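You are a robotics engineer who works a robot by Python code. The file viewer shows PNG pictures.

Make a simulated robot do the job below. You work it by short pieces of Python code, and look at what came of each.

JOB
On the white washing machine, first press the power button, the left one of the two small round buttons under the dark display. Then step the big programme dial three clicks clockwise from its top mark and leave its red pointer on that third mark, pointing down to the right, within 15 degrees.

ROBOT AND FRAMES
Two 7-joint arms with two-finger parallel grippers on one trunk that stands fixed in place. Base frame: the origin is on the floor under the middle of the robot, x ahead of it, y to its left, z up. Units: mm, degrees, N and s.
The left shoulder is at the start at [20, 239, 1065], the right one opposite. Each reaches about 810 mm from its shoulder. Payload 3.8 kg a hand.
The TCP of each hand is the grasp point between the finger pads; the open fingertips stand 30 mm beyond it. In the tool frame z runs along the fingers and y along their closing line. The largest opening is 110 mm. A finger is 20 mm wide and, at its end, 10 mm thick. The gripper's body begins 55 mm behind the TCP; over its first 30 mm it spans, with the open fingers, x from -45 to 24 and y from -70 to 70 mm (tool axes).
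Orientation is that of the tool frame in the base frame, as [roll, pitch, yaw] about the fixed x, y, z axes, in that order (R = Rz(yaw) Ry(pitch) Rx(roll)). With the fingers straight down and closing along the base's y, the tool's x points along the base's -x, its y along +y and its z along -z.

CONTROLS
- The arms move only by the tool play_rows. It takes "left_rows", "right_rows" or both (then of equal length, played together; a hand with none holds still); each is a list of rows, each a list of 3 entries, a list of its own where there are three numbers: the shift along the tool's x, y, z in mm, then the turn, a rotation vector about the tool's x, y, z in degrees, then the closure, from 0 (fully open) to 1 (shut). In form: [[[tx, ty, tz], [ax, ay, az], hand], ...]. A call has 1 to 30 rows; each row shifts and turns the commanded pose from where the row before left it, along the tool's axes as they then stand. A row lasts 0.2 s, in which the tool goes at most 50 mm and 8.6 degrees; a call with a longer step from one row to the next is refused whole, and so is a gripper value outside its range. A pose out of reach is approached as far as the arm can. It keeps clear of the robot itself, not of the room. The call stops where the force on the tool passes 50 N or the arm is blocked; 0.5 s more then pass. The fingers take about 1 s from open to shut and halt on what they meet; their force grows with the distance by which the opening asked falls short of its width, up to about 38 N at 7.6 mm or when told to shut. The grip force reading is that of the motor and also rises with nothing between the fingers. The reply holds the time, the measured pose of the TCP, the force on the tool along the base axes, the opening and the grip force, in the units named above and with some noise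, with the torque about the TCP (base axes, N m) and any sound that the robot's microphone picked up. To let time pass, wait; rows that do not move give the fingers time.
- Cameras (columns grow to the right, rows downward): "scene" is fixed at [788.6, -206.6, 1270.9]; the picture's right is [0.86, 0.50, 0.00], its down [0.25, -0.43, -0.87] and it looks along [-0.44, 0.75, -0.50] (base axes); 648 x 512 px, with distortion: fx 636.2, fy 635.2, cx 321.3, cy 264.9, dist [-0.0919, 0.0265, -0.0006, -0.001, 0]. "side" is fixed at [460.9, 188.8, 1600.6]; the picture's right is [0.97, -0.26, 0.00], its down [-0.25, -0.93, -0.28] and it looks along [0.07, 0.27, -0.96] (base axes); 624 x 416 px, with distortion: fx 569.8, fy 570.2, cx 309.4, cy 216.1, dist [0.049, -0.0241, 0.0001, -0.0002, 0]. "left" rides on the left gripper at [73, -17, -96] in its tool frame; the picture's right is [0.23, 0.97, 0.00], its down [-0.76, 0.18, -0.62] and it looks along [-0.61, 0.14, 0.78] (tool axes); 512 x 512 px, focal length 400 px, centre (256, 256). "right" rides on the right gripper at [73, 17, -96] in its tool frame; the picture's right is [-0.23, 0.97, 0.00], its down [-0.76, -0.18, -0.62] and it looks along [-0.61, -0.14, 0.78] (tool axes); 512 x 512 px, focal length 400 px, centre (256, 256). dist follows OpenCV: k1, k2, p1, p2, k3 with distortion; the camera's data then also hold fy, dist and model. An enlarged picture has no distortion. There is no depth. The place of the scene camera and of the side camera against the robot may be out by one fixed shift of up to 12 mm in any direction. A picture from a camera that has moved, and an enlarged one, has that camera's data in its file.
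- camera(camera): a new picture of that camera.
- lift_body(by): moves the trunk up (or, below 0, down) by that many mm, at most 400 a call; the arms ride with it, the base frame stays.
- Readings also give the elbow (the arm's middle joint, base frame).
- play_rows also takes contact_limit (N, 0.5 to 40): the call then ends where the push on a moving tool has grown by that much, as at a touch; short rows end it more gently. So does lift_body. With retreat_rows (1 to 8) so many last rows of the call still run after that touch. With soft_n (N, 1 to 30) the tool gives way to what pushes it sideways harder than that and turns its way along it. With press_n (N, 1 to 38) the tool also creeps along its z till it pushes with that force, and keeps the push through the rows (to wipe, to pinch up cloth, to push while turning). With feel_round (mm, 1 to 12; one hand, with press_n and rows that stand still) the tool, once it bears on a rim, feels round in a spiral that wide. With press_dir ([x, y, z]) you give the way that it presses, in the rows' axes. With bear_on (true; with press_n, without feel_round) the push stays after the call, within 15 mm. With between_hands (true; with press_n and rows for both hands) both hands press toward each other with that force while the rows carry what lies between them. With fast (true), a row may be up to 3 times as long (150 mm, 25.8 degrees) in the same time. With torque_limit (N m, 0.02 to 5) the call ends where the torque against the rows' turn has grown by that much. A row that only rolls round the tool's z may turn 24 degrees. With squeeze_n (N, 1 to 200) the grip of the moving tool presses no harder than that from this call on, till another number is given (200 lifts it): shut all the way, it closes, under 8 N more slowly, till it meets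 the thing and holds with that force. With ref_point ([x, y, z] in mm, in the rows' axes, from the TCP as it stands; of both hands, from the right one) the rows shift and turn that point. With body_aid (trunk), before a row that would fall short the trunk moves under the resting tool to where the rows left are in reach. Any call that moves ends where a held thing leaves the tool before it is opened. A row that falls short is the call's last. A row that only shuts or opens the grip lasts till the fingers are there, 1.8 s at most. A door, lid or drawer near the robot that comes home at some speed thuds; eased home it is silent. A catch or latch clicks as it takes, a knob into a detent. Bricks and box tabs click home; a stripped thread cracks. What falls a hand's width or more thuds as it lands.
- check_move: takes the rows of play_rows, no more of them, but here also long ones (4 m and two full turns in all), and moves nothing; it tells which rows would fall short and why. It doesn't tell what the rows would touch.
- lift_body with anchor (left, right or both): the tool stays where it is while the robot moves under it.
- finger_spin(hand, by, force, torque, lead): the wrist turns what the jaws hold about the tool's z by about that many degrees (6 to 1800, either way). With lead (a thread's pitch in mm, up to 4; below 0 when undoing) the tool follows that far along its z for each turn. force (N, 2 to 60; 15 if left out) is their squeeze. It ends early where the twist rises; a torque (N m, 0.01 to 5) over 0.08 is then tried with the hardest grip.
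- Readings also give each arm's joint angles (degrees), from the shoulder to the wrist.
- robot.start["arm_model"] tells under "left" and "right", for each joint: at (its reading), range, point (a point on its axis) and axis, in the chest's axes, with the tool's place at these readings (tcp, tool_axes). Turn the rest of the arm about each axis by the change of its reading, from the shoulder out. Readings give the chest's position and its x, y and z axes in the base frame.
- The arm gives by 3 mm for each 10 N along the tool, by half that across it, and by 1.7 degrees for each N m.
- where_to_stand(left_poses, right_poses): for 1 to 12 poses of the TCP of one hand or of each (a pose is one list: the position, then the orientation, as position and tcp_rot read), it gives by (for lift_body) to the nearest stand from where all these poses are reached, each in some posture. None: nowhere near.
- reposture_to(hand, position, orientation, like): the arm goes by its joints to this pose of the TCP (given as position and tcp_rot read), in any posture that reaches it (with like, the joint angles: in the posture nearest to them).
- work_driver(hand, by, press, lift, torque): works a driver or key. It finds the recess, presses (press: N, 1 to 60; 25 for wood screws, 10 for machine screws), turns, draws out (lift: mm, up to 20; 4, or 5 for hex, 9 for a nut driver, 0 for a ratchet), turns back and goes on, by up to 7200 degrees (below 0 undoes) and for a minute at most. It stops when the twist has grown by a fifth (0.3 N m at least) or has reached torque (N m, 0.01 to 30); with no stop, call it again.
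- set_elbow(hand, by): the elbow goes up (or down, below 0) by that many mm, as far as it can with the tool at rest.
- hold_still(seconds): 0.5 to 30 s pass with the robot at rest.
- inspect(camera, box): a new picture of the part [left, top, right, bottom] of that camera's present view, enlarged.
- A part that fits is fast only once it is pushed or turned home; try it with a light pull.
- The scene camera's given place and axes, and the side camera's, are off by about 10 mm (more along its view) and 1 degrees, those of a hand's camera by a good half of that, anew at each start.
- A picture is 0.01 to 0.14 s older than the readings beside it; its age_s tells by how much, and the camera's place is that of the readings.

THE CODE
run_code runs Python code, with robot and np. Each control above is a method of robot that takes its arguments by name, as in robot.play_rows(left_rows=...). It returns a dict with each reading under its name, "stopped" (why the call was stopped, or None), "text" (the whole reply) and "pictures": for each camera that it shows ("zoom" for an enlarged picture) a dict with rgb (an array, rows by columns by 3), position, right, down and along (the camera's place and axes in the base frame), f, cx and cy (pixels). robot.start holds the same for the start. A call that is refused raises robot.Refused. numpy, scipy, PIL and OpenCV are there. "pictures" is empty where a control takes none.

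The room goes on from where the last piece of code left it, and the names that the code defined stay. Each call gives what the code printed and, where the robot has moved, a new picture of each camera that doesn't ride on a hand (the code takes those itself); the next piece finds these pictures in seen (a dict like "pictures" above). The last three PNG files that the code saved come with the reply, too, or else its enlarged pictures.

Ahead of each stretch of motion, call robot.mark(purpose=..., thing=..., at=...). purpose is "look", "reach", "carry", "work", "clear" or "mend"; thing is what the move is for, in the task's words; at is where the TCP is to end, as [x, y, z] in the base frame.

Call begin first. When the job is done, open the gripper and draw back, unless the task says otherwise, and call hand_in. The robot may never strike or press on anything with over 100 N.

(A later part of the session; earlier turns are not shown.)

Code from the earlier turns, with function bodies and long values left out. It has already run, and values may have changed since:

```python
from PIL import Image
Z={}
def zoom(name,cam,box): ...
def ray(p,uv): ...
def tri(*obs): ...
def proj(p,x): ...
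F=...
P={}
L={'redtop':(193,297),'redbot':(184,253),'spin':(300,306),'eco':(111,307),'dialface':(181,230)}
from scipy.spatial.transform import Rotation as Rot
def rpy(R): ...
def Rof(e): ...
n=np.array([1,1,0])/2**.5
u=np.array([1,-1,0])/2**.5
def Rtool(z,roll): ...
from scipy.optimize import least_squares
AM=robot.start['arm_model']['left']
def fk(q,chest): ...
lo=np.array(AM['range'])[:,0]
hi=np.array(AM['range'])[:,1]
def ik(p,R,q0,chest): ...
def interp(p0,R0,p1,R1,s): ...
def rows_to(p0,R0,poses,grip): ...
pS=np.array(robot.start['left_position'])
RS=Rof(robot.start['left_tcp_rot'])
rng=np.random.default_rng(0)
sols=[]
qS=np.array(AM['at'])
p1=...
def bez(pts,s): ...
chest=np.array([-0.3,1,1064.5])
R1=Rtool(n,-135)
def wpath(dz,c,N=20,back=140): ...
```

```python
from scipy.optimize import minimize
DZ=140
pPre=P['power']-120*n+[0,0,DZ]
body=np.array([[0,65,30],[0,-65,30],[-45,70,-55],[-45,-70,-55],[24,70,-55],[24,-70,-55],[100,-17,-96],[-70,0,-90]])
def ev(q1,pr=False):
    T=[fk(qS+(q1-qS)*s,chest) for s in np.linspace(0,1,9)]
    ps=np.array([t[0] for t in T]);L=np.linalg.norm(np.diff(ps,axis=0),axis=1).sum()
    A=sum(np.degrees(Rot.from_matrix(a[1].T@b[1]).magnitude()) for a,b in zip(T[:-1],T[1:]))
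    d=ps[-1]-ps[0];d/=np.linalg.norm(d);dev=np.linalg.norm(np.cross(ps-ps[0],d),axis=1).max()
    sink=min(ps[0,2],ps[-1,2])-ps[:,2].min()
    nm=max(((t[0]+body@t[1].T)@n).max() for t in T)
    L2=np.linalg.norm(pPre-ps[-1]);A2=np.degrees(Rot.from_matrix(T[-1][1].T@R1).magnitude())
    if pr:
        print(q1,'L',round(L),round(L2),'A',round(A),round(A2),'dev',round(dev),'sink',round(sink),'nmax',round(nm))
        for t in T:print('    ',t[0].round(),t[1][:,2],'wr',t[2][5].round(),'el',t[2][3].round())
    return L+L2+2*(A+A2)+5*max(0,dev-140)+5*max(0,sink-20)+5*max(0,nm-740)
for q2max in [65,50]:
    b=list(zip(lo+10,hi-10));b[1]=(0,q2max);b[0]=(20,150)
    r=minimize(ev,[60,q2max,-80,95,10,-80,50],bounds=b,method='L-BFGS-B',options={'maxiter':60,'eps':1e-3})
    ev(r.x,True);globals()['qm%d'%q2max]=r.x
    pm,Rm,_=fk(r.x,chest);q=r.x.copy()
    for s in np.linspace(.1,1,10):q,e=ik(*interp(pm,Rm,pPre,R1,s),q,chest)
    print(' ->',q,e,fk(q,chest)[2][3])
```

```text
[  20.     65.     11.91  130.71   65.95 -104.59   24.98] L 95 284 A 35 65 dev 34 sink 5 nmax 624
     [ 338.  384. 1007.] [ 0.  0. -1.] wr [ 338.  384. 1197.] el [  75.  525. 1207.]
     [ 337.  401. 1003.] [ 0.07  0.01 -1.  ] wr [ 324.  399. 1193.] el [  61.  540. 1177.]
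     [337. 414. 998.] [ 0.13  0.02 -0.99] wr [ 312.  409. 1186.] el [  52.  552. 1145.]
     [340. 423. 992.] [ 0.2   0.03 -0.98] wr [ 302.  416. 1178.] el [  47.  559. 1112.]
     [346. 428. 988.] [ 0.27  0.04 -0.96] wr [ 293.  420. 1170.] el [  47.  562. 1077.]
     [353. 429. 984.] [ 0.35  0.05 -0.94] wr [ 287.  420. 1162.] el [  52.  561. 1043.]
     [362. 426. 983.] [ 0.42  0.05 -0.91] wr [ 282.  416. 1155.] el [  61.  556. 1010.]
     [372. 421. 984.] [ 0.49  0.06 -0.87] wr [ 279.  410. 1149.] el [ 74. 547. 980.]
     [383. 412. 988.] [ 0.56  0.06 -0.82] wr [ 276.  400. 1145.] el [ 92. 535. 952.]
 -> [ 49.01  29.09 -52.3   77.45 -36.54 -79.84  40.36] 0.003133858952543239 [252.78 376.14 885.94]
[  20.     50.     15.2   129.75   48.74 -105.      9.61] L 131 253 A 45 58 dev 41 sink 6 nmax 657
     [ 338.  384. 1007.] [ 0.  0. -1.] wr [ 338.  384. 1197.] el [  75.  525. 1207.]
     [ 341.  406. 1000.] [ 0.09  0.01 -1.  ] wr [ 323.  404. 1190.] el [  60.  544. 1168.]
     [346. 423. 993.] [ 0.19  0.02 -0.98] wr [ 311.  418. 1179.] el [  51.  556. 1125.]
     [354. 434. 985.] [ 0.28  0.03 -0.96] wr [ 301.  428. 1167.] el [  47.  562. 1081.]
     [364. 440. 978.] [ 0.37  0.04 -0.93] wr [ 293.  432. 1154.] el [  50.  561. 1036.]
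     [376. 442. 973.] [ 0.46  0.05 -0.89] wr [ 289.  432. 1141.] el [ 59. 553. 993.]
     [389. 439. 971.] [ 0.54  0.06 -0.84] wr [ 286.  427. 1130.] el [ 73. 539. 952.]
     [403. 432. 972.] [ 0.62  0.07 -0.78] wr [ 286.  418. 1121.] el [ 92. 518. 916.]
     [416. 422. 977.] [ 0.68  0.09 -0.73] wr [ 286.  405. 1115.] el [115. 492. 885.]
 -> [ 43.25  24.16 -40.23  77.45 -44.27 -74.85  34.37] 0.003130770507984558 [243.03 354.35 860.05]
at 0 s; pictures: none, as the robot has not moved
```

```python
for s,seed in [(0.5,[25,50,-10,120,20,-100,35]),(0.55,[35,50,-35,115,10,-100,40])]:
    pm,Rm=interp(pS,RS,pPre,R1,s);pm=pm+[0,40,0]
    qm,e=ik(pm,Rm,np.array(seed,float),chest);print(pm,rpy(Rm),e);ev(qm,True)
    q=qm.copy()
    for t in np.linspace(.1,1,10):q,e=ik(*interp(pm,Rm,pPre,R1,t),q,chest)
    print(' ->',q,e,fk(q,chest)[2][3])
    c={'position':pm-[0,0,DZ]+Rm@[73,-17,-96],'right':Rm@[.23,.97,0],'down':Rm@[-.76,.18,-.62],'along':Rm@[-.61,.14,.78],'f':400,'cx':256,'cy':256}
    print([proj(c,P[k]) for k in ['power','dialface','start']])
zoom('lf1','left',[40,110,140,210]);zoom('lf2','left',[385,185,485,285]);
```

```text
[491.9  411.06 949.14] [144.75  30.02 170.32] 0.004716367424862424
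[  43.89   46.72  -24.22  114.63   19.7  -113.54   17.22] L 318 172 A 46 45 dev 121 sink 32 nmax 701
     [ 338.  384. 1007.] [ 0.  0. -1.] wr [ 338.  384. 1197.] el [  75.  525. 1207.]
     [343. 434. 994.] [ 0.09  0.07 -0.99] wr [ 326.  421. 1183.] el [  55.  545. 1165.]
     [349. 471. 976.] [ 0.15  0.13 -0.98] wr [ 320.  446. 1162.] el [  46.  558. 1119.]
     [361. 495. 955.] [ 0.21  0.2  -0.96] wr [ 321.  457. 1136.] el [  49.  562. 1071.]
     [378. 504. 935.] [ 0.26  0.26 -0.93] wr [ 329.  455. 1112.] el [  62.  558. 1025.]
     [402. 500. 921.] [ 0.31  0.32 -0.9 ] wr [ 344.  438. 1091.] el [ 86. 546. 985.]
     [432. 482. 917.] [ 0.36  0.38 -0.85] wr [ 363.  409. 1079.] el [119. 527. 952.]
     [463. 452. 926.] [ 0.43  0.44 -0.79] wr [ 382.  367. 1076.] el [157. 500. 929.]
     [492. 411. 949.] [ 0.5   0.5  -0.71] wr [ 397.  316. 1083.] el [198. 466. 918.]
 -> [ 49.61  29.49 -53.46  77.45 -35.82 -80.25  40.94] 0.0019436257846768559 [253.74 377.83 888.51]
[array([173.88, 269.75]), array([335.67, 201.95]), array([ 90.53, 313.63])]
[507.25 409.93 943.4 ] [140.39  32.54 168.05] 0.0028741580086601563
[  47.85   50.73  -34.22  113.2    19.67 -107.81   23.69] L 341 156 A 51 40 dev 129 sink 36 nmax 708
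     [ 338.  384. 1007.] [ 0.  0. -1.] wr [ 338.  384. 1197.] el [  75.  525. 1207.]
     [344. 436. 993.] [ 0.09  0.07 -0.99] wr [ 327.  422. 1181.] el [  55.  545. 1167.]
     [350. 475. 972.] [ 0.15  0.14 -0.98] wr [ 321.  448. 1158.] el [  45.  557. 1123.]
     [362. 499. 949.] [ 0.2   0.21 -0.96] wr [ 323.  460. 1130.] el [  47.  562. 1078.]
     [380. 509. 927.] [ 0.25  0.28 -0.93] wr [ 333.  456. 1103.] el [  61.  560. 1035.]
     [407. 504. 912.] [ 0.3   0.34 -0.89] wr [ 349.  438. 1081.] el [ 85. 550. 997.]
     [439. 484. 908.] [ 0.37  0.41 -0.83] wr [ 369.  406. 1066.] el [117. 533. 966.]
     [474. 453. 918.] [ 0.45  0.48 -0.76] wr [ 389.  362. 1061.] el [155. 509. 946.]
     [507. 410. 943.] [ 0.54  0.54 -0.65] wr [ 405.  308. 1067.] el [197. 479. 937.]
 -> [ 52.73  31.28 -59.32  77.44 -32.18 -82.2   43.86] 0.0016880497652049852 [258.59 385.45 901.67]
[array([171.67, 255.36]), array([343.41, 181.87]), array([ 85.08, 302.43])]
at 0 s; pictures: lf1.png, lf2.png
```

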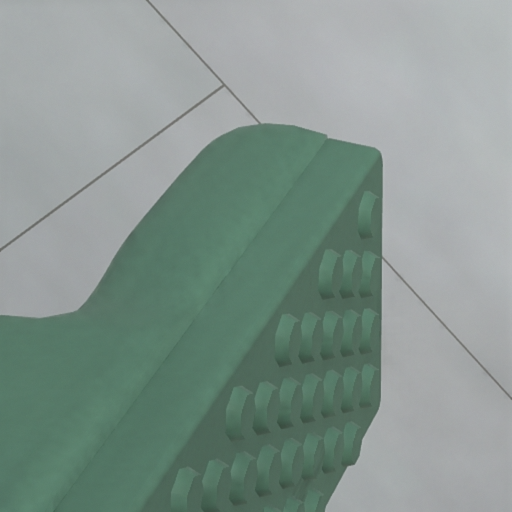

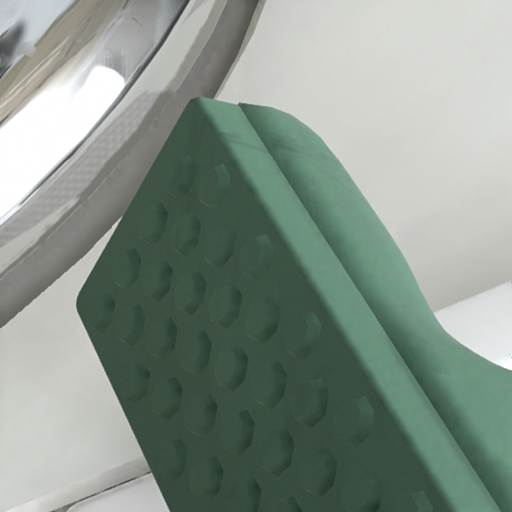

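```python
pm=np.array([480.,420,960]);Rm=interp(pS,RS,pPre,R1,.55)[1]
qm,e=ik(pm,Rm,np.array([35,48,-20,120,20,-105,25.]),chest);print(e);ev(qm,True)
def show(r):
    print('stopped',r['stopped']);print('\n'.join(l for l in r['text'].split('\n') if not l.startswith('right_')))
if e<.1 and abs(qm[5])<111:
    robot.mark(purpose='reach',thing='power button',at=[float(v) for v in P['power']-30*n])
    r=robot.reposture_to(hand='left',position=[float(v) for v in pm],orientation=[float(v) for v in rpy(Rm)],like=[float(v) for v in qm]);show(r)
    if r['stopped'] is None:
        r=robot.lift_body(by=-DZ);show(r)
        rc=robot.camera(camera='left');Z['m0']=rc['pictures']['left'];Image.fromarray(Z['m0']['rgb']).save('m0.png')
```

```text
0.0018319979410387098
[  42.16   50.22  -24.04  118.86   18.41 -112.41   18.42] L 297 189 A 50 40 dev 114 sink 33 nmax 697
     [ 338.  384. 1007.] [ 0.  0. -1.] wr [ 338.  384. 1197.] el [  75.  525. 1207.]
     [342. 432. 994.] [ 0.09  0.08 -0.99] wr [ 326.  417. 1183.] el [  56.  545. 1167.]
     [348. 469. 976.] [ 0.15  0.15 -0.98] wr [ 319.  439. 1161.] el [  46.  557. 1123.]
     [359. 492. 957.] [ 0.21  0.23 -0.95] wr [ 318.  449. 1137.] el [  47.  562. 1078.]
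     [375. 502. 940.] [ 0.27  0.3  -0.92] wr [ 324.  446. 1114.] el [  59.  560. 1034.]
     [398. 499. 929.] [ 0.33  0.36 -0.87] wr [ 335.  430. 1095.] el [ 80. 550. 994.]
     [425. 483. 927.] [ 0.39  0.43 -0.82] wr [ 350.  402. 1082.] el [110. 533. 961.]
     [454. 457. 937.] [ 0.46  0.48 -0.74] wr [ 366.  364. 1078.] el [145. 510. 937.]
     [480. 420. 960.] [ 0.54  0.54 -0.65] wr [ 378.  318. 1083.] el [184. 480. 923.]
at 0 s; pictures: none, as the robot has not moved
```

```python
pm=np.array([490.,415,960]);Rm=Rot.from_euler('z',-10,degrees=True).as_matrix()@interp(pS,RS,pPre,R1,.55)[1]
qm,e=ik(pm,Rm,np.array([38,52,-25,116,25,-100,25.]),chest);print(e);ev(qm,True)
if e<.1 and abs(qm[5])<108:
    robot.mark(purpose='reach',thing='power button',at=[float(v) for v in P['power']-30*n])
    r=robot.reposture_to(hand='left',position=[float(v) for v in pm],orientation=[float(v) for v in rpy(Rm)],like=[float(v) for v in qm]);show(r)
    if r['stopped'] is None:
        r=robot.lift_body(by=-DZ);show(r)
        rc=robot.camera(camera='left');Z['m0']=rc['pictures']['left'];Image.fromarray(Z['m0']['rgb']).save('m0.png')
```

```text
0.0010269488021694836
[  42.45   55.87  -26.08  119.47   26.77 -102.59   16.36] L 286 179 A 51 42 dev 106 sink 29 nmax 704
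     [ 338.  384. 1007.] [ 0.  0. -1.] wr [ 338.  384. 1197.] el [  75.  525. 1207.]
     [343. 428. 995.] [ 0.09  0.06 -0.99] wr [ 326.  416. 1183.] el [  56.  543. 1171.]
     [350. 461. 978.] [ 0.17  0.13 -0.98] wr [ 319.  437. 1164.] el [  46.  556. 1131.]
     [362. 482. 960.] [ 0.24  0.19 -0.95] wr [ 317.  447. 1142.] el [  46.  562. 1089.]
     [379. 491. 944.] [ 0.3   0.24 -0.92] wr [ 321.  445. 1119.] el [  55.  561. 1049.]
     [402. 489. 933.] [ 0.37  0.3  -0.88] wr [ 331.  432. 1100.] el [  73.  555. 1012.]
     [430. 474. 931.] [ 0.45  0.35 -0.82] wr [ 345.  408. 1087.] el [100. 542. 980.]
     [461. 449. 939.] [ 0.53  0.4  -0.75] wr [ 359.  374. 1081.] el [132. 523. 956.]
     [490. 415. 960.] [ 0.62  0.44 -0.65] wr [ 372.  332. 1083.] el [169. 499. 941.]
stopped None
time: 2.8
left_position: [491.1, 414.7, 960.2]
left_tcp_rot: [140.5, 32.4, 157.9]
left_ft_force: [0.2, -0.1, -0.5]
left_moment: [0.0, -0.02, 0.01]
left_finger_gap: 110.0
left_grasp_force: 0.1
left_joint angles: [56.6, 65.5, -46.3, 119.3, 35.2, -96.0, 27.0]
left_elbow: [156.1, 521.5, 998.1]
trunk travel left (down, up): [-162.0, 408.0]
chest position: [-0.2, 1.0, 1064.4]
chest axes: [[1.0, 0.0, -0.0001], [0.0, 1.0, 0.0], [0.0001, 0.0, 1.0]]
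stopped None
time: 5.2
left_position: [489.8, 415.9, 821.9]
left_tcp_rot: [140.5, 32.4, 158.0]
left_ft_force: [0.6, 0.2, 0.9]
left_moment: [0.0, 0.01, -0.01]
left_finger_gap: 110.0
left_grasp_force: 0.1
left_joint angles: [57.5, 65.8, -46.9, 119.3, 35.7, -95.9, 27.1]
left_elbow: [158.0, 524.8, 858.8]
trunk travel left (down, up): [-22.0, 548.0]
chest position: [-0.3, 0.4, 923.5]
chest axes: [[1.0, 0.0, 0.0001], [0.0, 1.0, 0.0001], [-0.0001, -0.0001, 1.0]]
at 5 s; pictures: scene, side, m0.png
```

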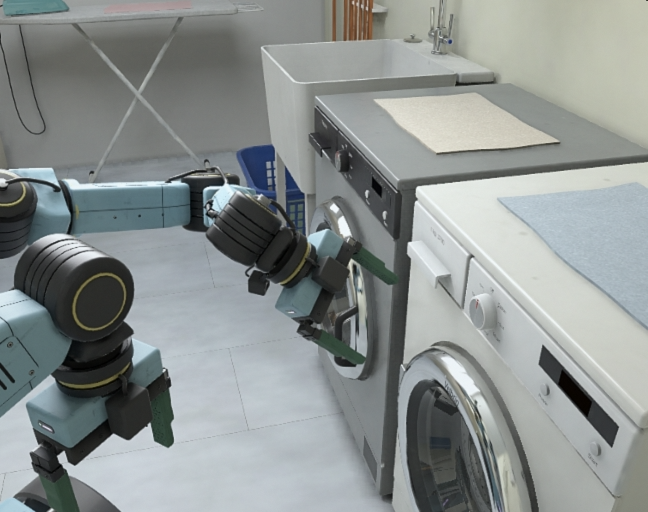

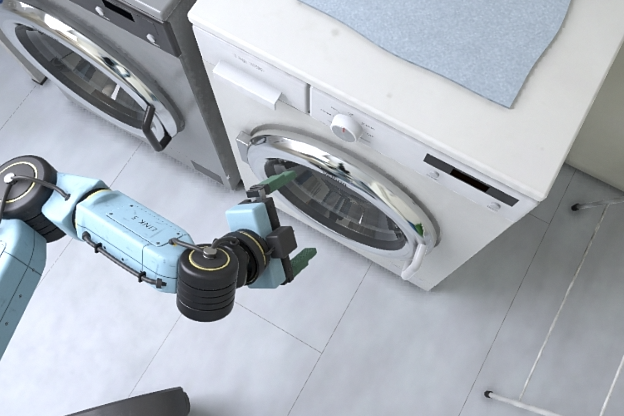

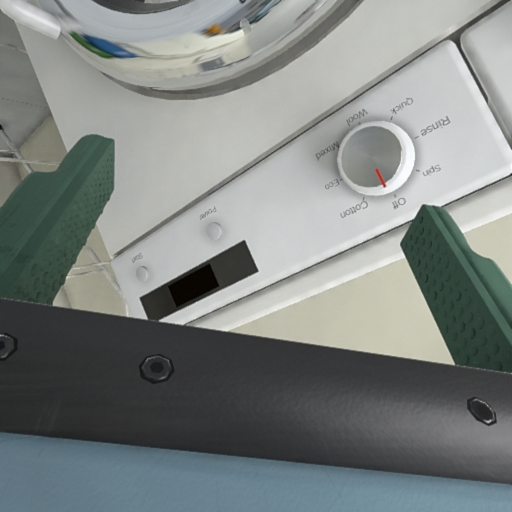

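```python
rM=rc
zoom('m1','left',[316,100,436,220]);zoom('m2','left',[125,190,270,335]);zoom('a4','scene',[320,255,420,375]);
```

```text
at 5 s; pictures: m1.png, m2.png, a4.png
```

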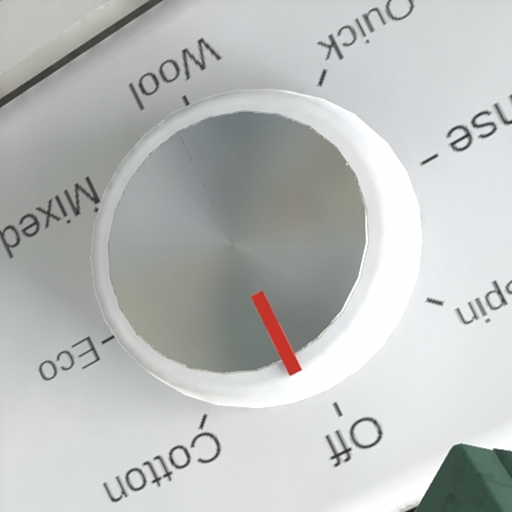

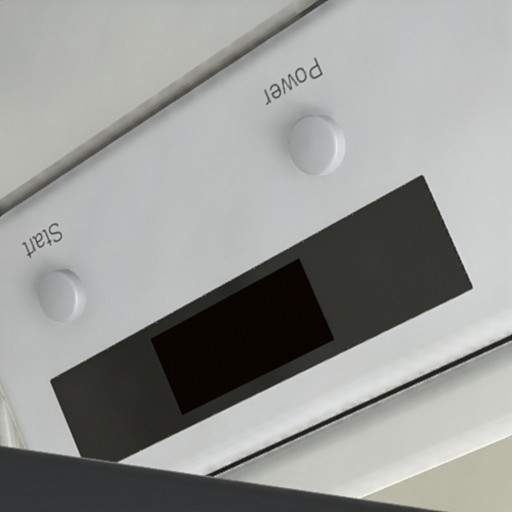

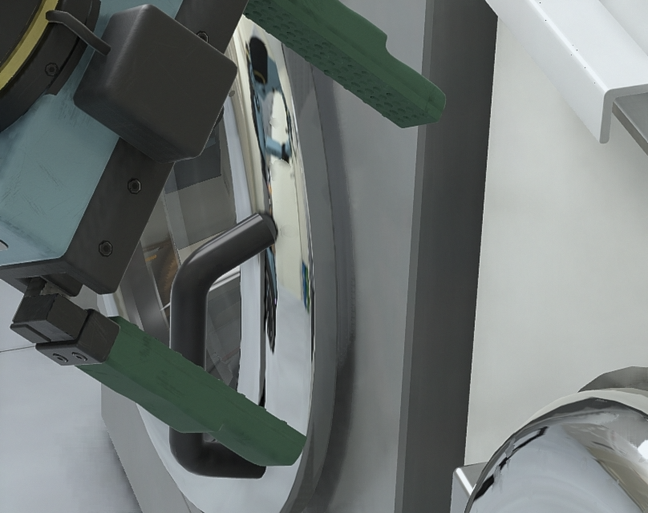

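```python
zoom('b4','side',[240,160,340,280]);print(rM['text'])
```

```text
taken
at 5 s; pictures: b4.png
```

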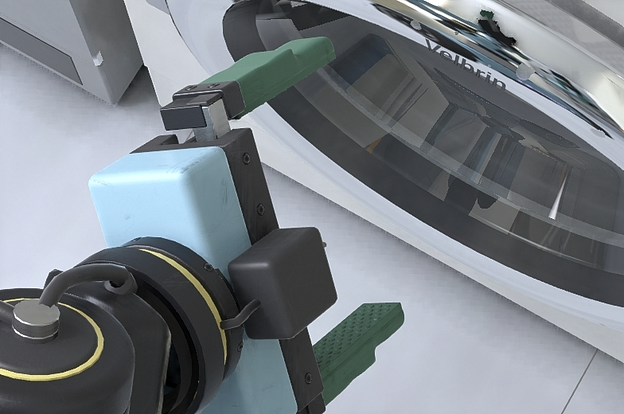

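```python
pM=np.array(r['left_position']);RM=Rof(r['left_tcp_rot'])
for sx in (10,-10):
    for sy in (55,-55):
        t=np.array([sx,sy,30]);print(t,proj('a4',pM+RM@t),proj('b4',pM+RM@t),proj('lf2' if sy>0 else 'lf1',pS+RS@t))
OBS={k:list(v) for k,v in F.items()}
for k,uv in L.items():OBS[k].append(('l1',uv))
OBS['rinse']=[('b1',(160,143)),('l1',(314,231)),('m1',(429,161))]
OBS['quick']=[('l1',(268,182)),('m1',(322.5,78))]
for k,uv in {'redtop':(295.5,373),'redbot':(257,293.5),'off':(338,409.5),'cotton':(204,422),'spin':(435,301.5),'dialface':(233,243)}.items():OBS[k].append(('m1',uv))
for k,uv in {'dTL':(473,288),'dBL':(423,175),'dBR':(50,380),'iTL':(334,339),'iBL':(299,258.5),'iBR':(151,339),'iTR':(182,415),'power':(313,144),'start':(58,295)}.items():OBS[k].append(('m2',uv))
KN=[('lf1',(382,150),pS+RS@[10,-55,30]),('lf1',(381,408),pS+RS@[-10,-55,30]),('lf2',(193,97),pS+RS@[10,55,30]),('lf2',(75,305),pS+RS@[-10,55,30]),
('a4',(401,128),pM+RM@[10,55,30]),('a4',(441,121),pM+RM@[-10,55,30]),('a4',(307,436),pM+RM@[-10,-55,30]),
('b4',(362,304),pM+RM@[10,-55,30]),('b4',(401,302),pM+RM@[-10,-55,30]),('b4',(336,57),pM+RM@[-10,55,30])]
def cam(name,c):
    p=dict(Z[name]);i={'a':0,'b':1}.get(name[0],2);d=c[6*i:6*i+6]
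    B=np.c_[p['right'],p['down'],p['along']];p['position']=p['position']+B@d[:3]
    B=B@Rot.from_rotvec(d[3:],degrees=True).as_matrix();p['right'],p['down'],p['along']=B.T;return p
def BA():
    keys=list(OBS);X0=np.array([tri(*OBS[k])[0] for k in keys])
    names={o[0] for v in OBS.values() for o in v}|{k[0] for k in KN}
    def f(x):
        c=x[:18];X=x[18:].reshape(-1,3);C={m:cam(m,c) for m in names};res=[c/np.array([10,10,14,1,1,1]*2+[4,4,6,.6,.6,.6])]
        def e(m,uv,x):
            p=C[m];return (proj(p,x)-uv)/p['f']*((x-p['position'])@p['along'])
        for k,xx in zip(keys,X):
            for m,uv in OBS[k]:res.append(e(m,uv,xx)/.5)
        for m,uv,xx in KN:res.append(e(m,uv,xx)/.7)
        return np.concatenate(res)
    s=least_squares(f,np.r_[np.zeros(18),X0.ravel()])
    print('corr',s.x[:18].reshape(3,6),'rms',np.sqrt(np.mean(s.fun[18:]**2)),'known',s.fun[-2*len(KN):]*.7)
    return s.x[:18],dict(zip(keys,s.x[18:].reshape(-1,3)))
CC,Q=BA()
for k,v in Q.items():print(k,v,'n,u',round(v@n,1),round(v@u,1))
```

```text
[10 55 30] [415.31  89.75] [287.97  54.19] [100.43  89.32]
[ 10 -55  30] [284.6  395.38] [353.11 293.75] [300.22 138.65]
[-10  55  30] [454.4   82.43] [327.32  49.75] [-15.5  304.68]
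[-10 -55  30] [322.94 394.13] [391.82 292.56] [303.4  405.54]
corr [[ 0.94 -6.51  4.55  0.46  0.36  1.19]
 [-2.46 -2.8  11.    0.03 -0.07  0.68]
 [-5.24 -1.25  0.28 -0.33 -0.23  0.84]] rms 0.48243783841705923 known [-0.18  0.35 -0.06  0.96 -0.87 -1.12 -1.06 -0.53 -0.77 -0.56 -1.04 -0.78
  1.55  0.    0.14 -0.43  0.25 -0.24 -1.   -0.25]
dTL [712.41 465.05 809.4 ] n,u 832.6 174.9
dBL [711.9  465.18 778.73] n,u 832.3 174.5
dTR [815.51 360.83 807.57] n,u 831.8 321.5
dBR [815.27 360.79 777.03] n,u 831.6 321.4
iTL [742.77 433.19 805.05] n,u 831.5 218.9
iBL [742.31 433.15 781.98] n,u 831.2 218.6
iTR [783.78 391.42 804.58] n,u 831.0 277.4
iBR [783.57 391.6  781.37] n,u 831.0 277.2
power [726.45 445.88 758.17] n,u 829.0 198.4
start [798.94 372.53 756.8 ] n,u 828.4 301.5
redtop [607.68 541.74 799.04] n,u 812.8 46.6
redbot [607.51 541.57 784.67] n,u 812.5 46.6
off [622.08 555.82 805.18] n,u 832.9 46.9
cotton [636.55 541.14 796.43] n,u 832.8 67.5
eco [642.25 534.93 775.73] n,u 832.4 75.9
spin [607.56 570.6  796.8 ] n,u 833.1 26.1
dialface [607.97 542.38 775.86] n,u 813.4 46.4
rinse [601.34 576.8  776.11] n,u 833.1 17.4
quick [606.23 570.29 755.59] n,u 831.9 25.4
at 5 s; pictures: none, as the robot has not moved
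```

```python
def pose(r):return np.array(r['left_position']),Rof(r['left_tcp_rot'])
def ease(N):
    t=np.linspace(0,1,N+1)[1:];return 0.35*t+0.65*(3*t*t-2*t**3)
p0,R0=pose(r);p1=Q['power']-55*n
path=[(bez([p0,p1-55*n,p1],s),interp(p0,R0,p1,R1,s)[1]) for s in ease(9)]
rows=rows_to(p0,R0,path,[.2,.4,.6,.8,1,1,1,1,1])
print([round(np.linalg.norm(x[0])) for x in rows],[round(np.linalg.norm(x[1]),1) for x in rows])
t=robot.check_move(left_rows=rows+[[[0,0,35],[0,0,0],1]])['text'];print(t)
if 'would fall short' not in t:
    r=robot.play_rows(left_rows=rows);show(r)
    Z['p0']=robot.camera(camera='left')['pictures']['left'];Image.fromarray(Z['p0']['rgb']).save('p0.png')
    zoom('p1','left',[220,100,360,240]);zoom('b5','side',[380,135,480,215])
```

```text
[21, 32, 36, 35, 31, 24, 18, 12, 7] [np.float64(2.6), np.float64(4.1), np.float64(5.2), np.float64(5.9), np.float64(6.1), np.float64(5.9), np.float64(5.2), np.float64(4.1), np.float64(2.6)]
every row is in reach
stopped None
time: 7.4
left_position: [688.7, 406.8, 757.9]
left_tcp_rot: [89.9, 44.9, 134.9]
left_ft_force: [-0.7, 0.2, 0.2]
left_moment: [-0.01, 0.03, 0.0]
left_finger_gap: 0.2
left_grasp_force: 29.8
left_joint angles: [60.9, 31.3, -66.3, 62.6, -26.9, -72.3, 50.0]
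left_elbow: [280.4, 383.3, 794.5]
left joints allow a turn about the tool's z of: [260.0, -140.0]
trunk travel left (down, up): [-22.0, 548.0]
chest position: [-0.8, -0.1, 923.9]
chest axes: [[1.0, 0.0, 0.0], [0.0, 1.0, 0.0], [0.0, 0.0, 1.0]]
at 7 s; pictures: scene, side, p0.png, p1.png, b5.png
```

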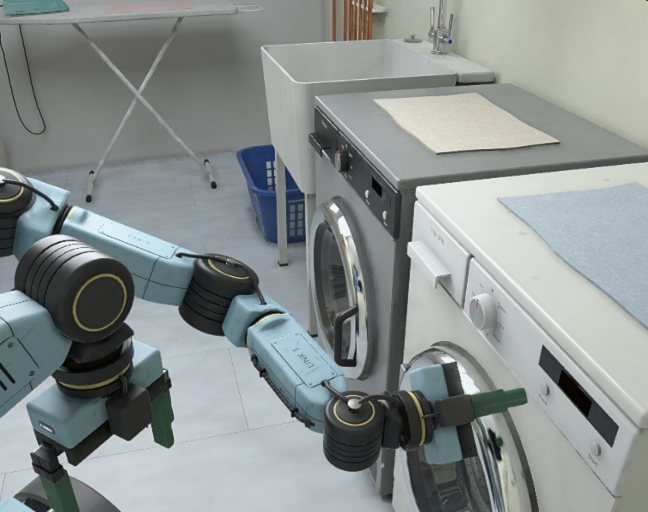

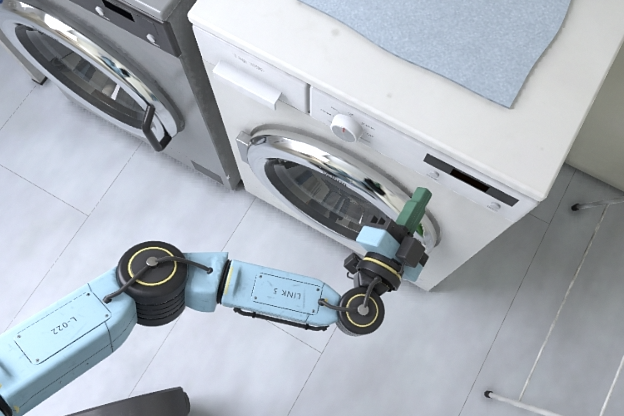

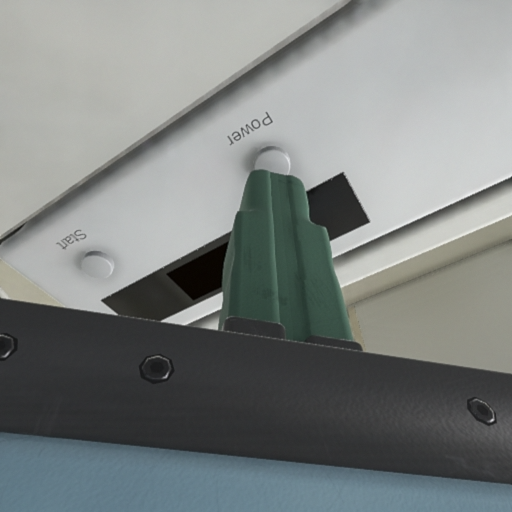

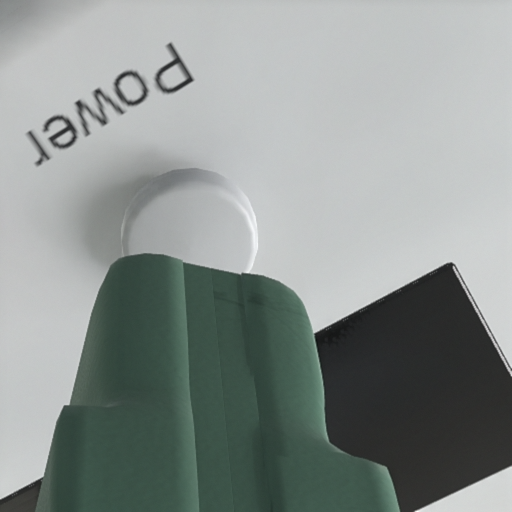

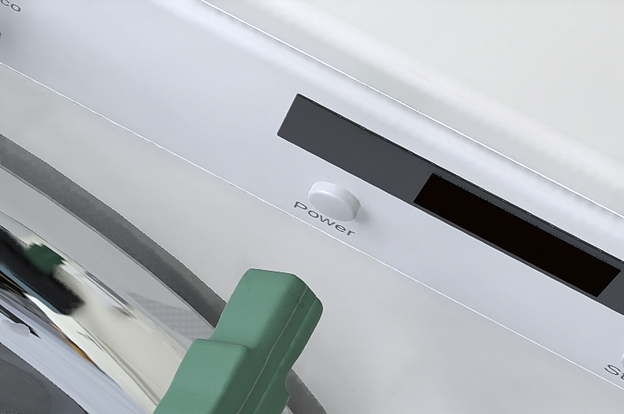

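```python
pP,RP=pose(r)
print(proj(cam('p1',CC),Q['power']),proj(cam('p1',CC),pP+RP@[10,0,30]),proj(cam('b5',CC),pP+RP@[-10,0,30]))
OBS['power'].append(('p1',(189,238)));OBS['dBL'].append(('p1',(453,263)));OBS['dTL'].append(('p0',(370.5,221)));OBS['start'].append(('p0',(96,266)));OBS['dBR'].append(('p0',(101,300)));OBS['iBR'].append(('p0',(166,274)));OBS['iTR'].append(('p0',(192,300)))
KN+=[('p1',(212,267),pP+RP@[10,0,30]),('b5',(311,289),pP+RP@[-10,0,30])]
CC,Q=BA()
for k,v in Q.items():print(k,v,'n,u',round(v@n,1),round(v@u,1))
print('power in tool',RP.T@(Q['power']-pP))
```

```text
[206.48 229.71] [233.96 252.53] [324.48 277.51]
corr [[ -6.92 -12.06  -4.39   0.09   0.83   0.81]
 [ -9.55   4.11   1.8    0.53   0.43   0.58]
 [ -4.58  -2.13  -1.24  -0.66  -0.22   0.54]] rms 0.6897932239250376 known [-0.19  0.6  -0.12  0.97 -2.04 -0.59 -2.26 -0.24 -1.24 -0.29 -1.51 -0.31
  1.29 -0.74 -0.36 -0.43 -0.32 -0.31 -0.82  0.52  1.49 -0.96  0.93 -1.83]
dTL [715.28 465.82 810.86] n,u 835.2 176.4
dBL [715.04 465.86 779.97] n,u 835.0 176.2
dTR [819.34 360.15 810.1 ] n,u 834.0 324.7
dBR [819.41 360.46 779.1 ] n,u 834.3 324.5
iTL [745.95 433.68 806.62] n,u 834.1 220.8
iBL [745.75 433.67 783.24] n,u 834.0 220.7
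iTR [787.5  391.27 806.37] n,u 833.5 280.2
iBR [787.33 391.46 783.2 ] n,u 833.5 279.9
power [729.97 446.49 759.11] n,u 831.9 200.5
start [803.14 372.23 758.45] n,u 831.1 304.7
redtop [609.53 544.04 799.19] n,u 815.7 46.3
redbot [609.52 543.9  784.62] n,u 815.6 46.4
off [624.07 558.25 805.44] n,u 836.0 46.5
cotton [638.79 543.35 796.74] n,u 835.9 67.5
eco [644.76 537.35 775.79] n,u 835.9 75.9
spin [609.51 573.33 796.8 ] n,u 836.4 25.6
dialface [610.1  544.75 775.68] n,u 816.6 46.2
rinse [603.54 579.71 775.7 ] n,u 836.7 16.9
quick [609.05 573.31 754.73] n,u 836.1 25.3
power in tool [-1.57  0.04 57.25]
at 7 s; pictures: none, as the robot has not moved
```

```python
robot.mark(purpose='work',thing='power button',at=[float(v) for v in Q['power']-27*n])
rows=[[[-.35,0,5],[0,0,0],1] for _ in range(4)]+[[[0,0,3],[0,0,0],1]]+[[[0,0,1.5],[0,0,0],1] for _ in range(11)]+[[[0,0,-8],[0,0,0],1],[[0,0,-14],[0,0,0],1]]
r=robot.play_rows(left_rows=rows,contact_limit=8,retreat_rows=2);show(r)
zoom('a6','scene',[510,335,640,475]);zoom('b6','side',[410,140,530,220]);
```

```text
stopped None
time: 11.2
left_position: [695.3, 412.2, 759.1]
left_tcp_rot: [90.0, 45.0, 135.1]
left_ft_force: [0.4, 0.7, 0.5]
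left_moment: [-0.02, 0.02, -0.01]
left_finger_gap: 0.2
left_grasp_force: 29.0
left_joint angles: [61.3, 30.4, -65.4, 59.8, -27.3, -70.3, 50.0]
left_elbow: [282.3, 376.5, 794.1]
left joints allow a turn about the tool's z of: [260.0, -140.0]
a touch in row 13; it went on from row 17
trunk travel left (down, up): [-22.0, 548.0]
chest position: [-0.8, -0.0, 923.9]
chest axes: [[1.0, 0.0, 0.0], [0.0, 1.0, -0.0001], [0.0, 0.0001, 1.0]]
heard: click
at 11 s; pictures: scene, side, a6.png, b6.png
```

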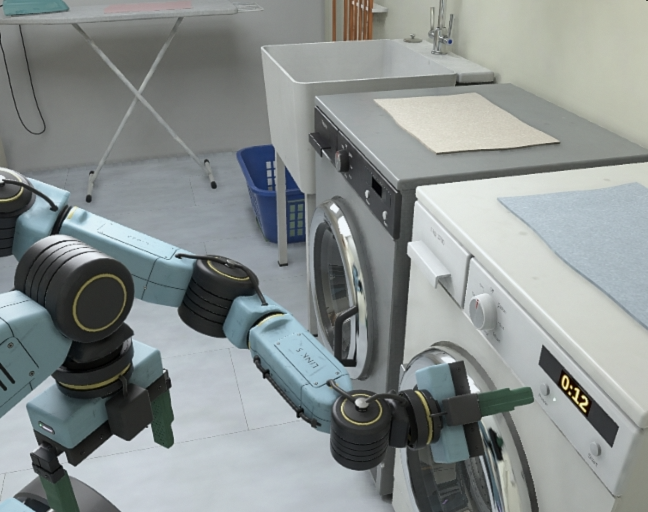

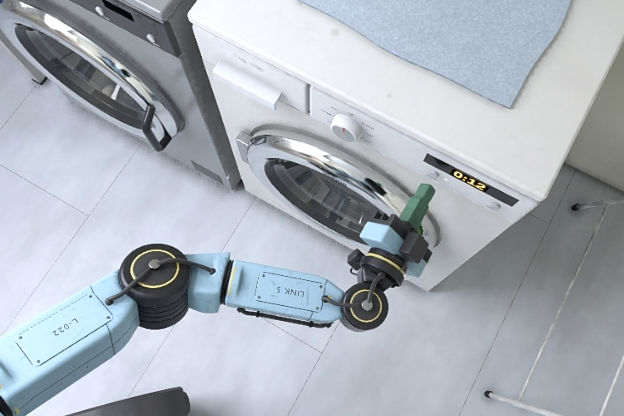

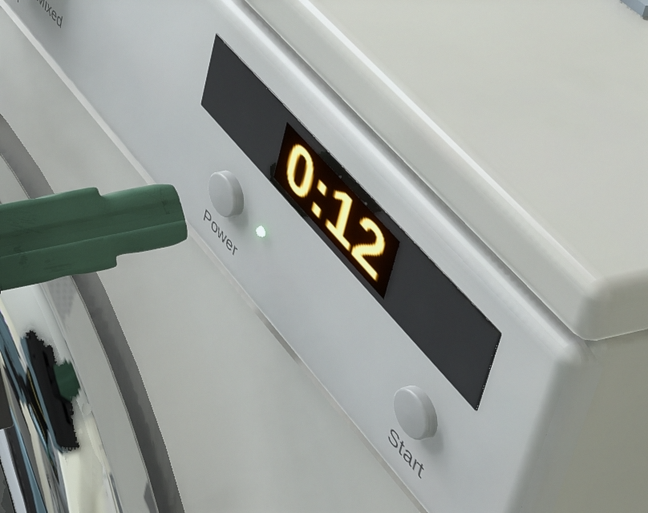

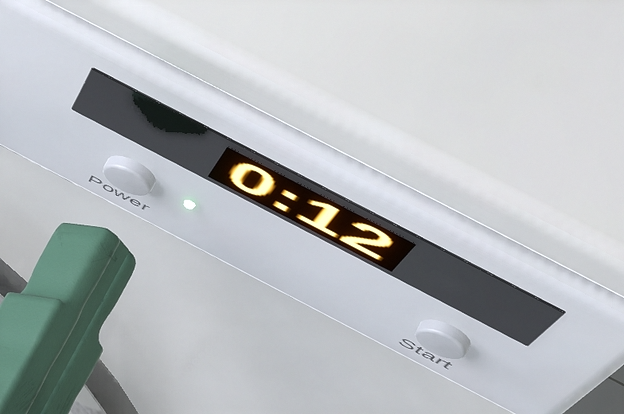

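```python
p0,R0=pose(r);p1=Q['dialface']-50*n
path=[(bez([p0,p0-40*n-30*u,p1-30*n+15*u,p1],s),interp(p0,R0,p1,R1,s)[1]) for s in ease(8)]
G=0.3
rows=rows_to(p0,R0,path,[.9,.75,.6,.45,G,G,G,G])
print([round(np.linalg.norm(x[0])) for x in rows],[(round(p@n+30),round(p@u)) for p,_ in path])
t=robot.check_move(left_rows=rows+[[[0,0,35],[0,0,0],G]]+[[[0,0,0],[0,0,15],G]]*10)['text'];print(t)
if 'would fall short' not in t:
    robot.mark(purpose='reach',thing='programme dial',at=[float(v) for v in Q['dialface']-15*n])
    r=robot.play_rows(left_rows=rows);show(r)
    Z['d0']=robot.camera(camera='left')['pictures']['left'];Image.fromarray(Z['d0']['rgb']).save('d0.png')
    zoom('d1','left',[150,50,410,310]);zoom('b7','side',[280,100,400,190])
```

```text
[11, 20, 28, 33, 31, 24, 15, 7] [(805, 193), (794, 176), (784, 150), (779, 118), (779, 87), (783, 64), (791, 51), (797, 46)]
every row is in reach
stopped None
time: 13.2
left_position: [574.9, 509.5, 774.4]
left_tcp_rot: [89.8, 44.9, 134.9]
left_ft_force: [0.4, 0.1, 0.2]
left_moment: [0.01, 0.01, -0.01]
left_finger_gap: 76.7
left_grasp_force: 0.0
left_joint angles: [49.1, 59.0, -60.7, 93.9, -21.8, -75.7, 50.7]
left_elbow: [172.1, 504.3, 813.0]
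left joints allow a turn about the tool's z of: [260.0, -250.0]
trunk travel left (down, up): [-22.0, 548.0]
chest position: [-0.8, -0.0, 924.4]
chest axes: [[1.0, 0.0, 0.0], [0.0, 1.0, -0.0001], [0.0, 0.0001, 1.0]]
at 13 s; pictures: scene, side, d0.png, d1.png, b7.png
```

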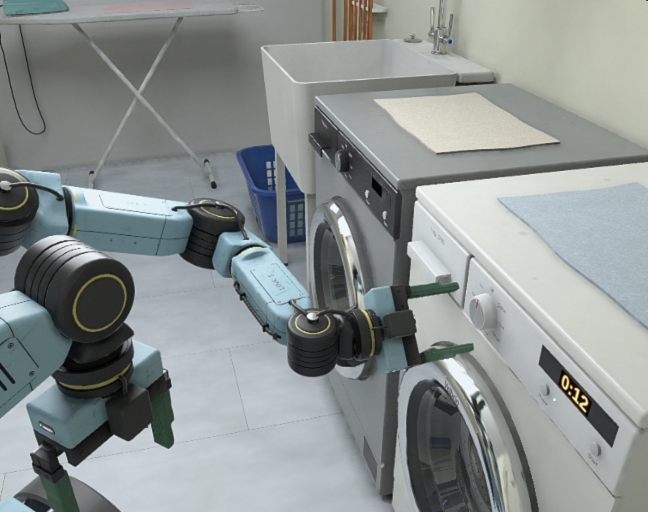

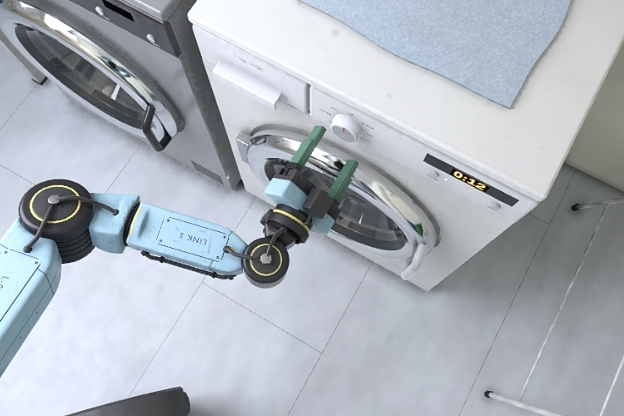

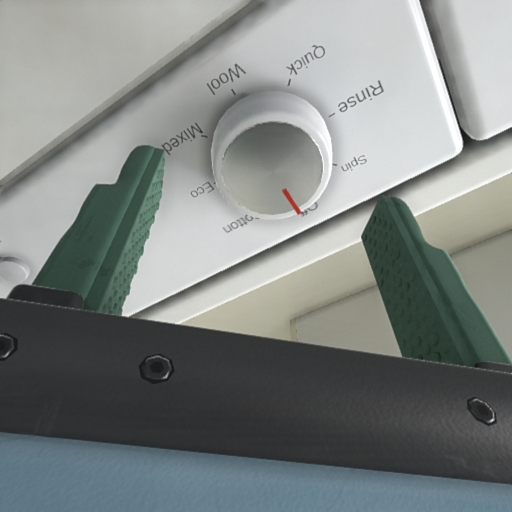

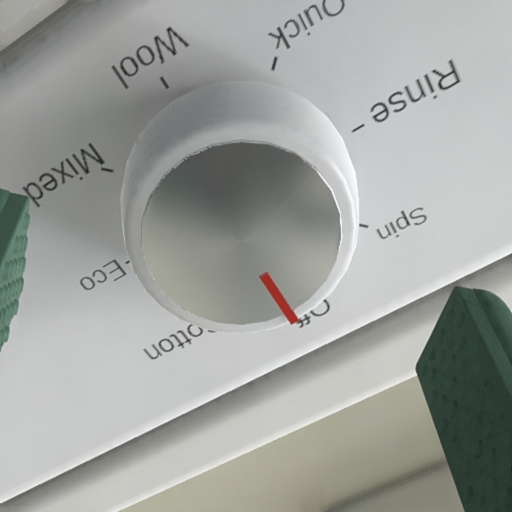

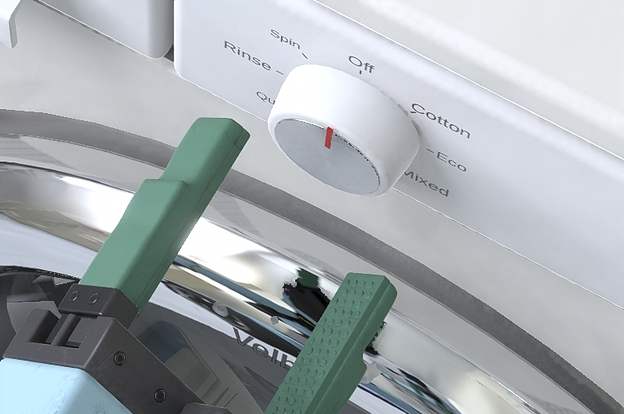

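```python
pD,RD=pose(r);h=r['left_finger_gap']/2
for k,uv in {'redtop':(295,322),'redbot':(263,274),'spin':(363.5,226),'rinse':(358,128),'quick':(274.5,64),'dialface':(242,240)}.items():
    print(k,proj(cam('d1',CC),Q[k]),uv);OBS[k].append(('d1',uv))
OBS['mixed']=[('a1',(349,412)),('d1',(107,169))]
KN+=[('d1',(457,286),pD+RD@[10,h,30]),('d1',(415,369),pD+RD@[-10,h,30]),('d1',(29,195),pD+RD@[10,-h,30]),
('b7',(347,273),pD+RD@[10,-h,30]),('b7',(385,275),pD+RD@[-10,-h,30]),('b7',(250,135),pD+RD@[-10,h,30])]
CC,Q=BA()
for k,v in Q.items():print(k,v,'n,u',round(v@n,1),round(v@u,1))
print('dial in tool',RD.T@(Q['dialface']-pD),RD.T@((Q['spin']+Q['mixed']+Q['rinse']+Q['eco']+Q['quick']+Q['cotton'])/6-pD))
def onplane(name,uv,nn):
    o,d=ray(cam(name,CC),uv);return o+d*(nn-o@n)/(d@n)
print('diam',np.linalg.norm(onplane('d1',(121,205),825)-onplane('d1',(358,200),825)))
```

```text
redtop [283.11 336.68] (295, 322)
redbot [248.99 288.58] (263, 274)
spin [350.15 237.9 ] (363.5, 226)
rinse [343.43 140.69] (358, 128)
quick [259.4   77.02] (274.5, 64)
dialface [227.29 253.58] (242, 240)
corr [[-8.63 -9.58 -7.8   0.27  0.91  0.72]
 [-2.15  9.02 -5.6   0.85 -0.1   0.62]
 [-7.27 -0.72 -3.18 -0.42  0.23  0.55]] rms 1.1407221329011437 known [ 2.01  0.22  1.95  0.41 -1.61 -1.11 -1.74 -0.96 -1.32  0.   -1.62 -0.05
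  1.31 -1.03  0.22 -0.88  0.02 -0.81 -0.58  0.82  2.91 -1.39  0.42 -1.57
 -1.83  1.   -1.7   1.3   0.46  1.97 -0.41 -0.   -0.37  0.19  0.58  1.05]
dTL [716.1  465.92 811.17] n,u 835.8 176.9
dBL [715.89 466.09 780.  ] n,u 835.8 176.6
dTR [820.58 359.48 810.17] n,u 834.4 326.0
dBR [820.61 360.09 778.87] n,u 834.9 325.6
iTL [746.99 433.83 806.58] n,u 835.0 221.4
iBL [746.71 433.93 783.05] n,u 834.8 221.2
iTR [788.66 390.89 806.43] n,u 834.1 281.3
iBR [788.46 391.15 783.09] n,u 834.1 280.9
power [730.91 446.59 758.92] n,u 832.6 201.0
start [804.24 371.9  758.13] n,u 831.7 305.7
redtop [609.81 545.96 798.67] n,u 817.3 45.2
redbot [609.72 545.85 784.04] n,u 817.1 45.2
off [624.5  559.52 805.51] n,u 837.2 45.9
cotton [639.29 544.47 796.73] n,u 837.0 67.0
eco [645.13 539.28 774.98] n,u 837.5 74.8
spin [609.57 575.57 796.41] n,u 838.0 24.0
dialface [610.25 546.67 775.09] n,u 818.1 45.0
rinse [603.48 582.1  775.09] n,u 838.3 15.1
quick [609.12 575.76 753.88] n,u 837.8 23.6
mixed [638.32 546.81 753.28] n,u 838.0 64.7
dial in tool [ 0.49  1.29 51.28] [ 0.58  1.26 71.01]
diam 49.68388575665253
at 13 s; pictures: none, as the robot has not moved
```

```python
for m,(p,R) in {'left0':(pS,RS),'l1':(pS,RS),'lf1':(pS,RS),'lf2':(pS,RS),'m0':(pM,RM),'m1':(pM,RM),'m2':(pM,RM),'p0':(pP,RP),'p1':(pP,RP),'d0':(pD,RD),'d1':(pD,RD)}.items():
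    c=Z[m];print(m,R.T@(c['position']-p),R.T@c['along']*100,R.T@c['right']*100)
for i in range(4):
    c=robot.camera(camera='left');print(c['pictures']['left']['position'],list(c.keys()) if i==0 else '')
zoom('d2','left',[120,30,430,340]);zoom('a7','scene',[420,270,520,370])
```

```text
left0 [ 72.23 -16.17 -98.  ] [-60.71  14.26  78.17] [22.78 97.37 -0.08]
l1 [ 72.23 -16.17 -98.  ] [-60.71  14.26  78.17] [22.78 97.37 -0.08]
lf1 [ 72.23 -16.17 -98.  ] [-60.71  14.26  78.17] [22.78 97.37 -0.08]
lf2 [ 72.23 -16.17 -98.  ] [-60.71  14.26  78.17] [22.78 97.37 -0.08]
m0 [ 71.22 -18.84 -94.83] [-60.82  14.12  78.12] [22.63 97.41 -0.  ]
m1 [ 71.22 -18.84 -94.83] [-60.82  14.12  78.12] [22.63 97.41 -0.  ]
m2 [ 71.22 -18.84 -94.83] [-60.82  14.12  78.12] [22.63 97.41 -0.  ]
p0 [ 70.42 -18.45 -97.82] [-60.78  14.1   78.15] [22.63 97.41  0.03]
p1 [ 70.42 -18.45 -97.82] [-60.78  14.1   78.15] [22.63 97.41  0.03]
d0 [ 72.68 -15.34 -94.74] [-60.7   14.28  78.18] [22.88 97.35 -0.02]
d1 [ 72.68 -15.34 -94.74] [-60.7   14.28  78.18] [22.88 97.35 -0.02]
[479.3 471.3 712. ] ['stopped', 'text', 'taken', 'pictures']
[479.3 471.3 712. ] 
[479.3 471.3 712. ] 
[479.3 471.3 712. ]
at 13 s; pictures: d2.png, a7.png
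```

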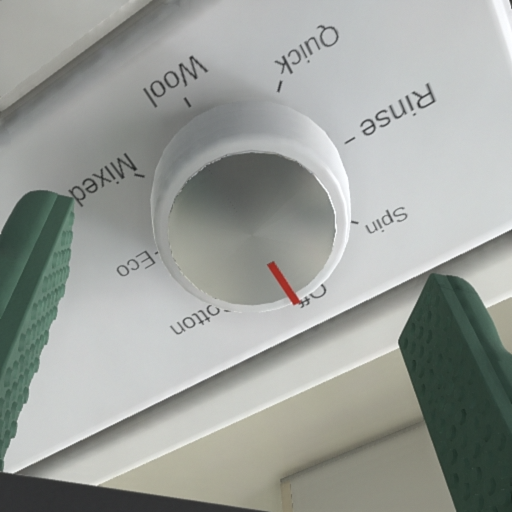

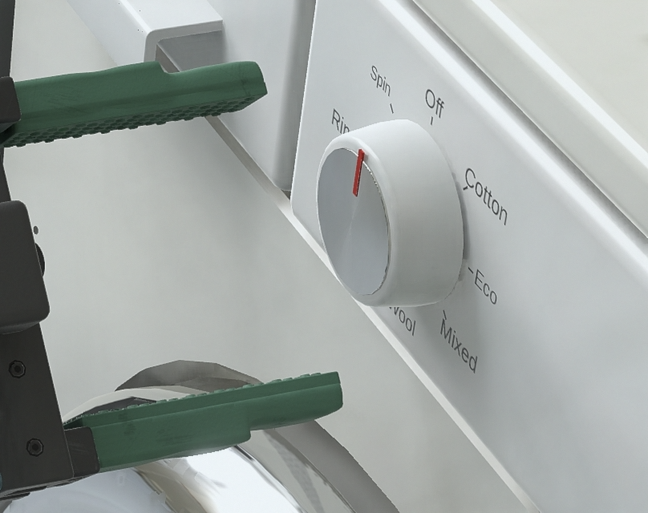

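```python
PO={'l':(pS,RS),'m':(pM,RM),'p':(pP,RP),'d':(pD,RD)};pk=list(PO)
own=['l']*4+['m']*6+['p']*2+['d']*6
KN2=[(m,uv,o,PO[o][1].T@(x-PO[o][0])) for (m,uv,x),o in zip(KN,own)]+[('a7',(268,92),'d',np.array([-10,h,30])),('a7',(338,372),'d',np.array([-10,-h,30]))]
keys=list(OBS);names={o[0] for v in OBS.values() for o in v}|{k[0] for k in KN2}
def cam2(m,c,dp):
    p=cam(m,c)
    if m[0] in PO:
        a,R=PO[m[0]];p['position']=p['position']-Z[m]['position']+a+dp[pk.index(m[0])]+R@[73,-17,-96]
    return p
def f(x):
    c=x[:18];dp=x[18:30].reshape(4,3);g=x[30:33];X=x[33:].reshape(-1,3);C={m:cam2(m,c,dp) for m in names}
    res=[c/np.array([10,10,14,1,1,1]*2+[4,4,6,.6,.6,.6]),dp.ravel()/1.0,g/1.0]
    def e(m,uv,x):
        p=C[m];return (proj(p,x)-uv)/p['f']*((x-p['position'])@p['along'])
    for k,xx in zip(keys,X):
        for m,uv in OBS[k]:res.append(e(m,uv,xx)/.3)
    for m,uv,o,t in KN2:res.append(e(m,uv,PO[o][0]+dp[pk.index(o)]+PO[o][1]@(t+np.sign(t.round())*g))/.4)
    return np.concatenate(res)
s=least_squares(f,np.r_[np.zeros(33),np.array([Q[k] for k in keys]).ravel()])
CC=s.x[:18];dp=s.x[18:30].reshape(4,3);Q=dict(zip(keys,s.x[33:].reshape(-1,3)))
print(CC.reshape(3,6),dp,s.x[30:33],np.sqrt(np.mean(s.fun[33:]**2)),s.fun[-2*len(KN2):]*.4)
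for k,v in Q.items():print(k,v,'n,u',round(v@n,1),round(v@u,1))
dT=RD.T@(Q['dialface']-pD-dp[3]);print('dial in tool',dT,RD.T@((Q['spin']+Q['mixed']+Q['rinse']+Q['eco']+Q['quick']+Q['cotton'])/6-pD-dp[3]))
```

```text
[[-1.41 -9.38 -6.58  0.18  0.4   0.17]
 [-6.08  1.43 -4.95  0.33  0.19  0.04]
 [-5.79  0.04 -1.44 -0.64  0.05  0.2 ]] [[ 0.26  0.38  0.39]
 [ 0.45  0.03 -1.23]
 [-0.08 -0.34 -0.1 ]
 [-0.55 -0.07  0.82]] [-0.16  0.94  0.  ] 0.41601623824528766 [-0.06 -0.17 -0.15  0.02  0.19 -0.13 -0.03 -0.03  0.07 -0.25 -0.52 -0.14
  0.35  0.27  0.18 -0.26 -0.25  0.08 -0.12  0.03  0.17 -0.02  0.22  0.07
 -0.18 -0.06 -0.02 -0.05  0.13  0.11  0.07 -0.03 -0.04  0.43  0.38 -0.13
  0.14  0.05 -0.14 -0.27]
dTL [715.51 467.66 812.06] n,u 836.6 175.3
dBL [715.39 467.63 781.  ] n,u 836.5 175.2
dTR [820.96 361.88 812.17] n,u 836.4 324.6
dBR [821.05 361.92 781.28] n,u 836.5 324.7
iTL [746.68 435.26 808.26] n,u 835.8 220.2
iBL [746.51 435.19 784.82] n,u 835.6 220.1
iTR [788.73 392.87 808.4 ] n,u 835.5 279.9
iBR [788.64 393.02 785.08] n,u 835.6 279.8
power [730.65 448.15 760.21] n,u 833.5 199.8
start [804.72 373.65 760.36] n,u 833.2 304.8
redtop [608.6  545.17 799.76] n,u 815.8 44.9
redbot [608.58 544.98 785.23] n,u 815.7 45.0
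off [623.01 559.6  806.18] n,u 836.2 44.8
cotton [637.97 544.72 797.55] n,u 836.3 65.9
eco [644.08 538.69 776.3 ] n,u 836.3 74.5
spin [608.2  574.43 797.47] n,u 836.2 23.9
dialface [609.14 545.74 776.36] n,u 816.6 44.8
rinse [602.15 580.7  776.28] n,u 836.4 15.2
quick [607.87 574.26 755.28] n,u 835.9 23.8
mixed [637.78 544.92 755.19] n,u 836.3 65.7
dial in tool [ 0.03  1.45 50.29] [ 0.07  1.4  69.9 ]
at 13 s; pictures: none, as the robot has not moved
```

```python
rows=[[[0,.6,9],[0,0,0],G],[[0,.6,13],[0,0,0],G+.04],[[0,.2,9],[0,0,0],G+.08],[[0,0,4.5],[0,0,0],G+.12],[[0,0,0],[0,0,0],1]]
r=robot.play_rows(left_rows=rows,squeeze_n=20);show(r)
Z['g0']=robot.camera(camera='left')['pictures']['left'];Image.fromarray(Z['g0']['rgb']).save('g0.png');zoom('b8','side',[280,90,400,180]);
```

```text
stopped None
time: 15.1
left_position: [598.5, 535.3, 777.6]
left_tcp_rot: [89.6, 45.1, 135.1]
left_ft_force: [-1.6, 2.0, 1.7]
left_moment: [-0.03, 0.04, -0.03]
left_finger_gap: 51.1
left_grasp_force: 18.7
left_joint angles: [51.2, 56.8, -59.9, 85.2, -22.1, -69.2, 50.8]
left_elbow: [183.8, 491.6, 812.0]
left joints allow a turn about the tool's z of: [260.0, -360.0]
trunk travel left (down, up): [-22.0, 548.0]
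chest position: [-1.0, -0.1, 924.4]
chest axes: [[1.0, 0.0, 0.0003], [0.0, 1.0, 0.0], [-0.0003, 0.0, 1.0]]
at 15 s; pictures: scene, side, g0.png, b8.png
```

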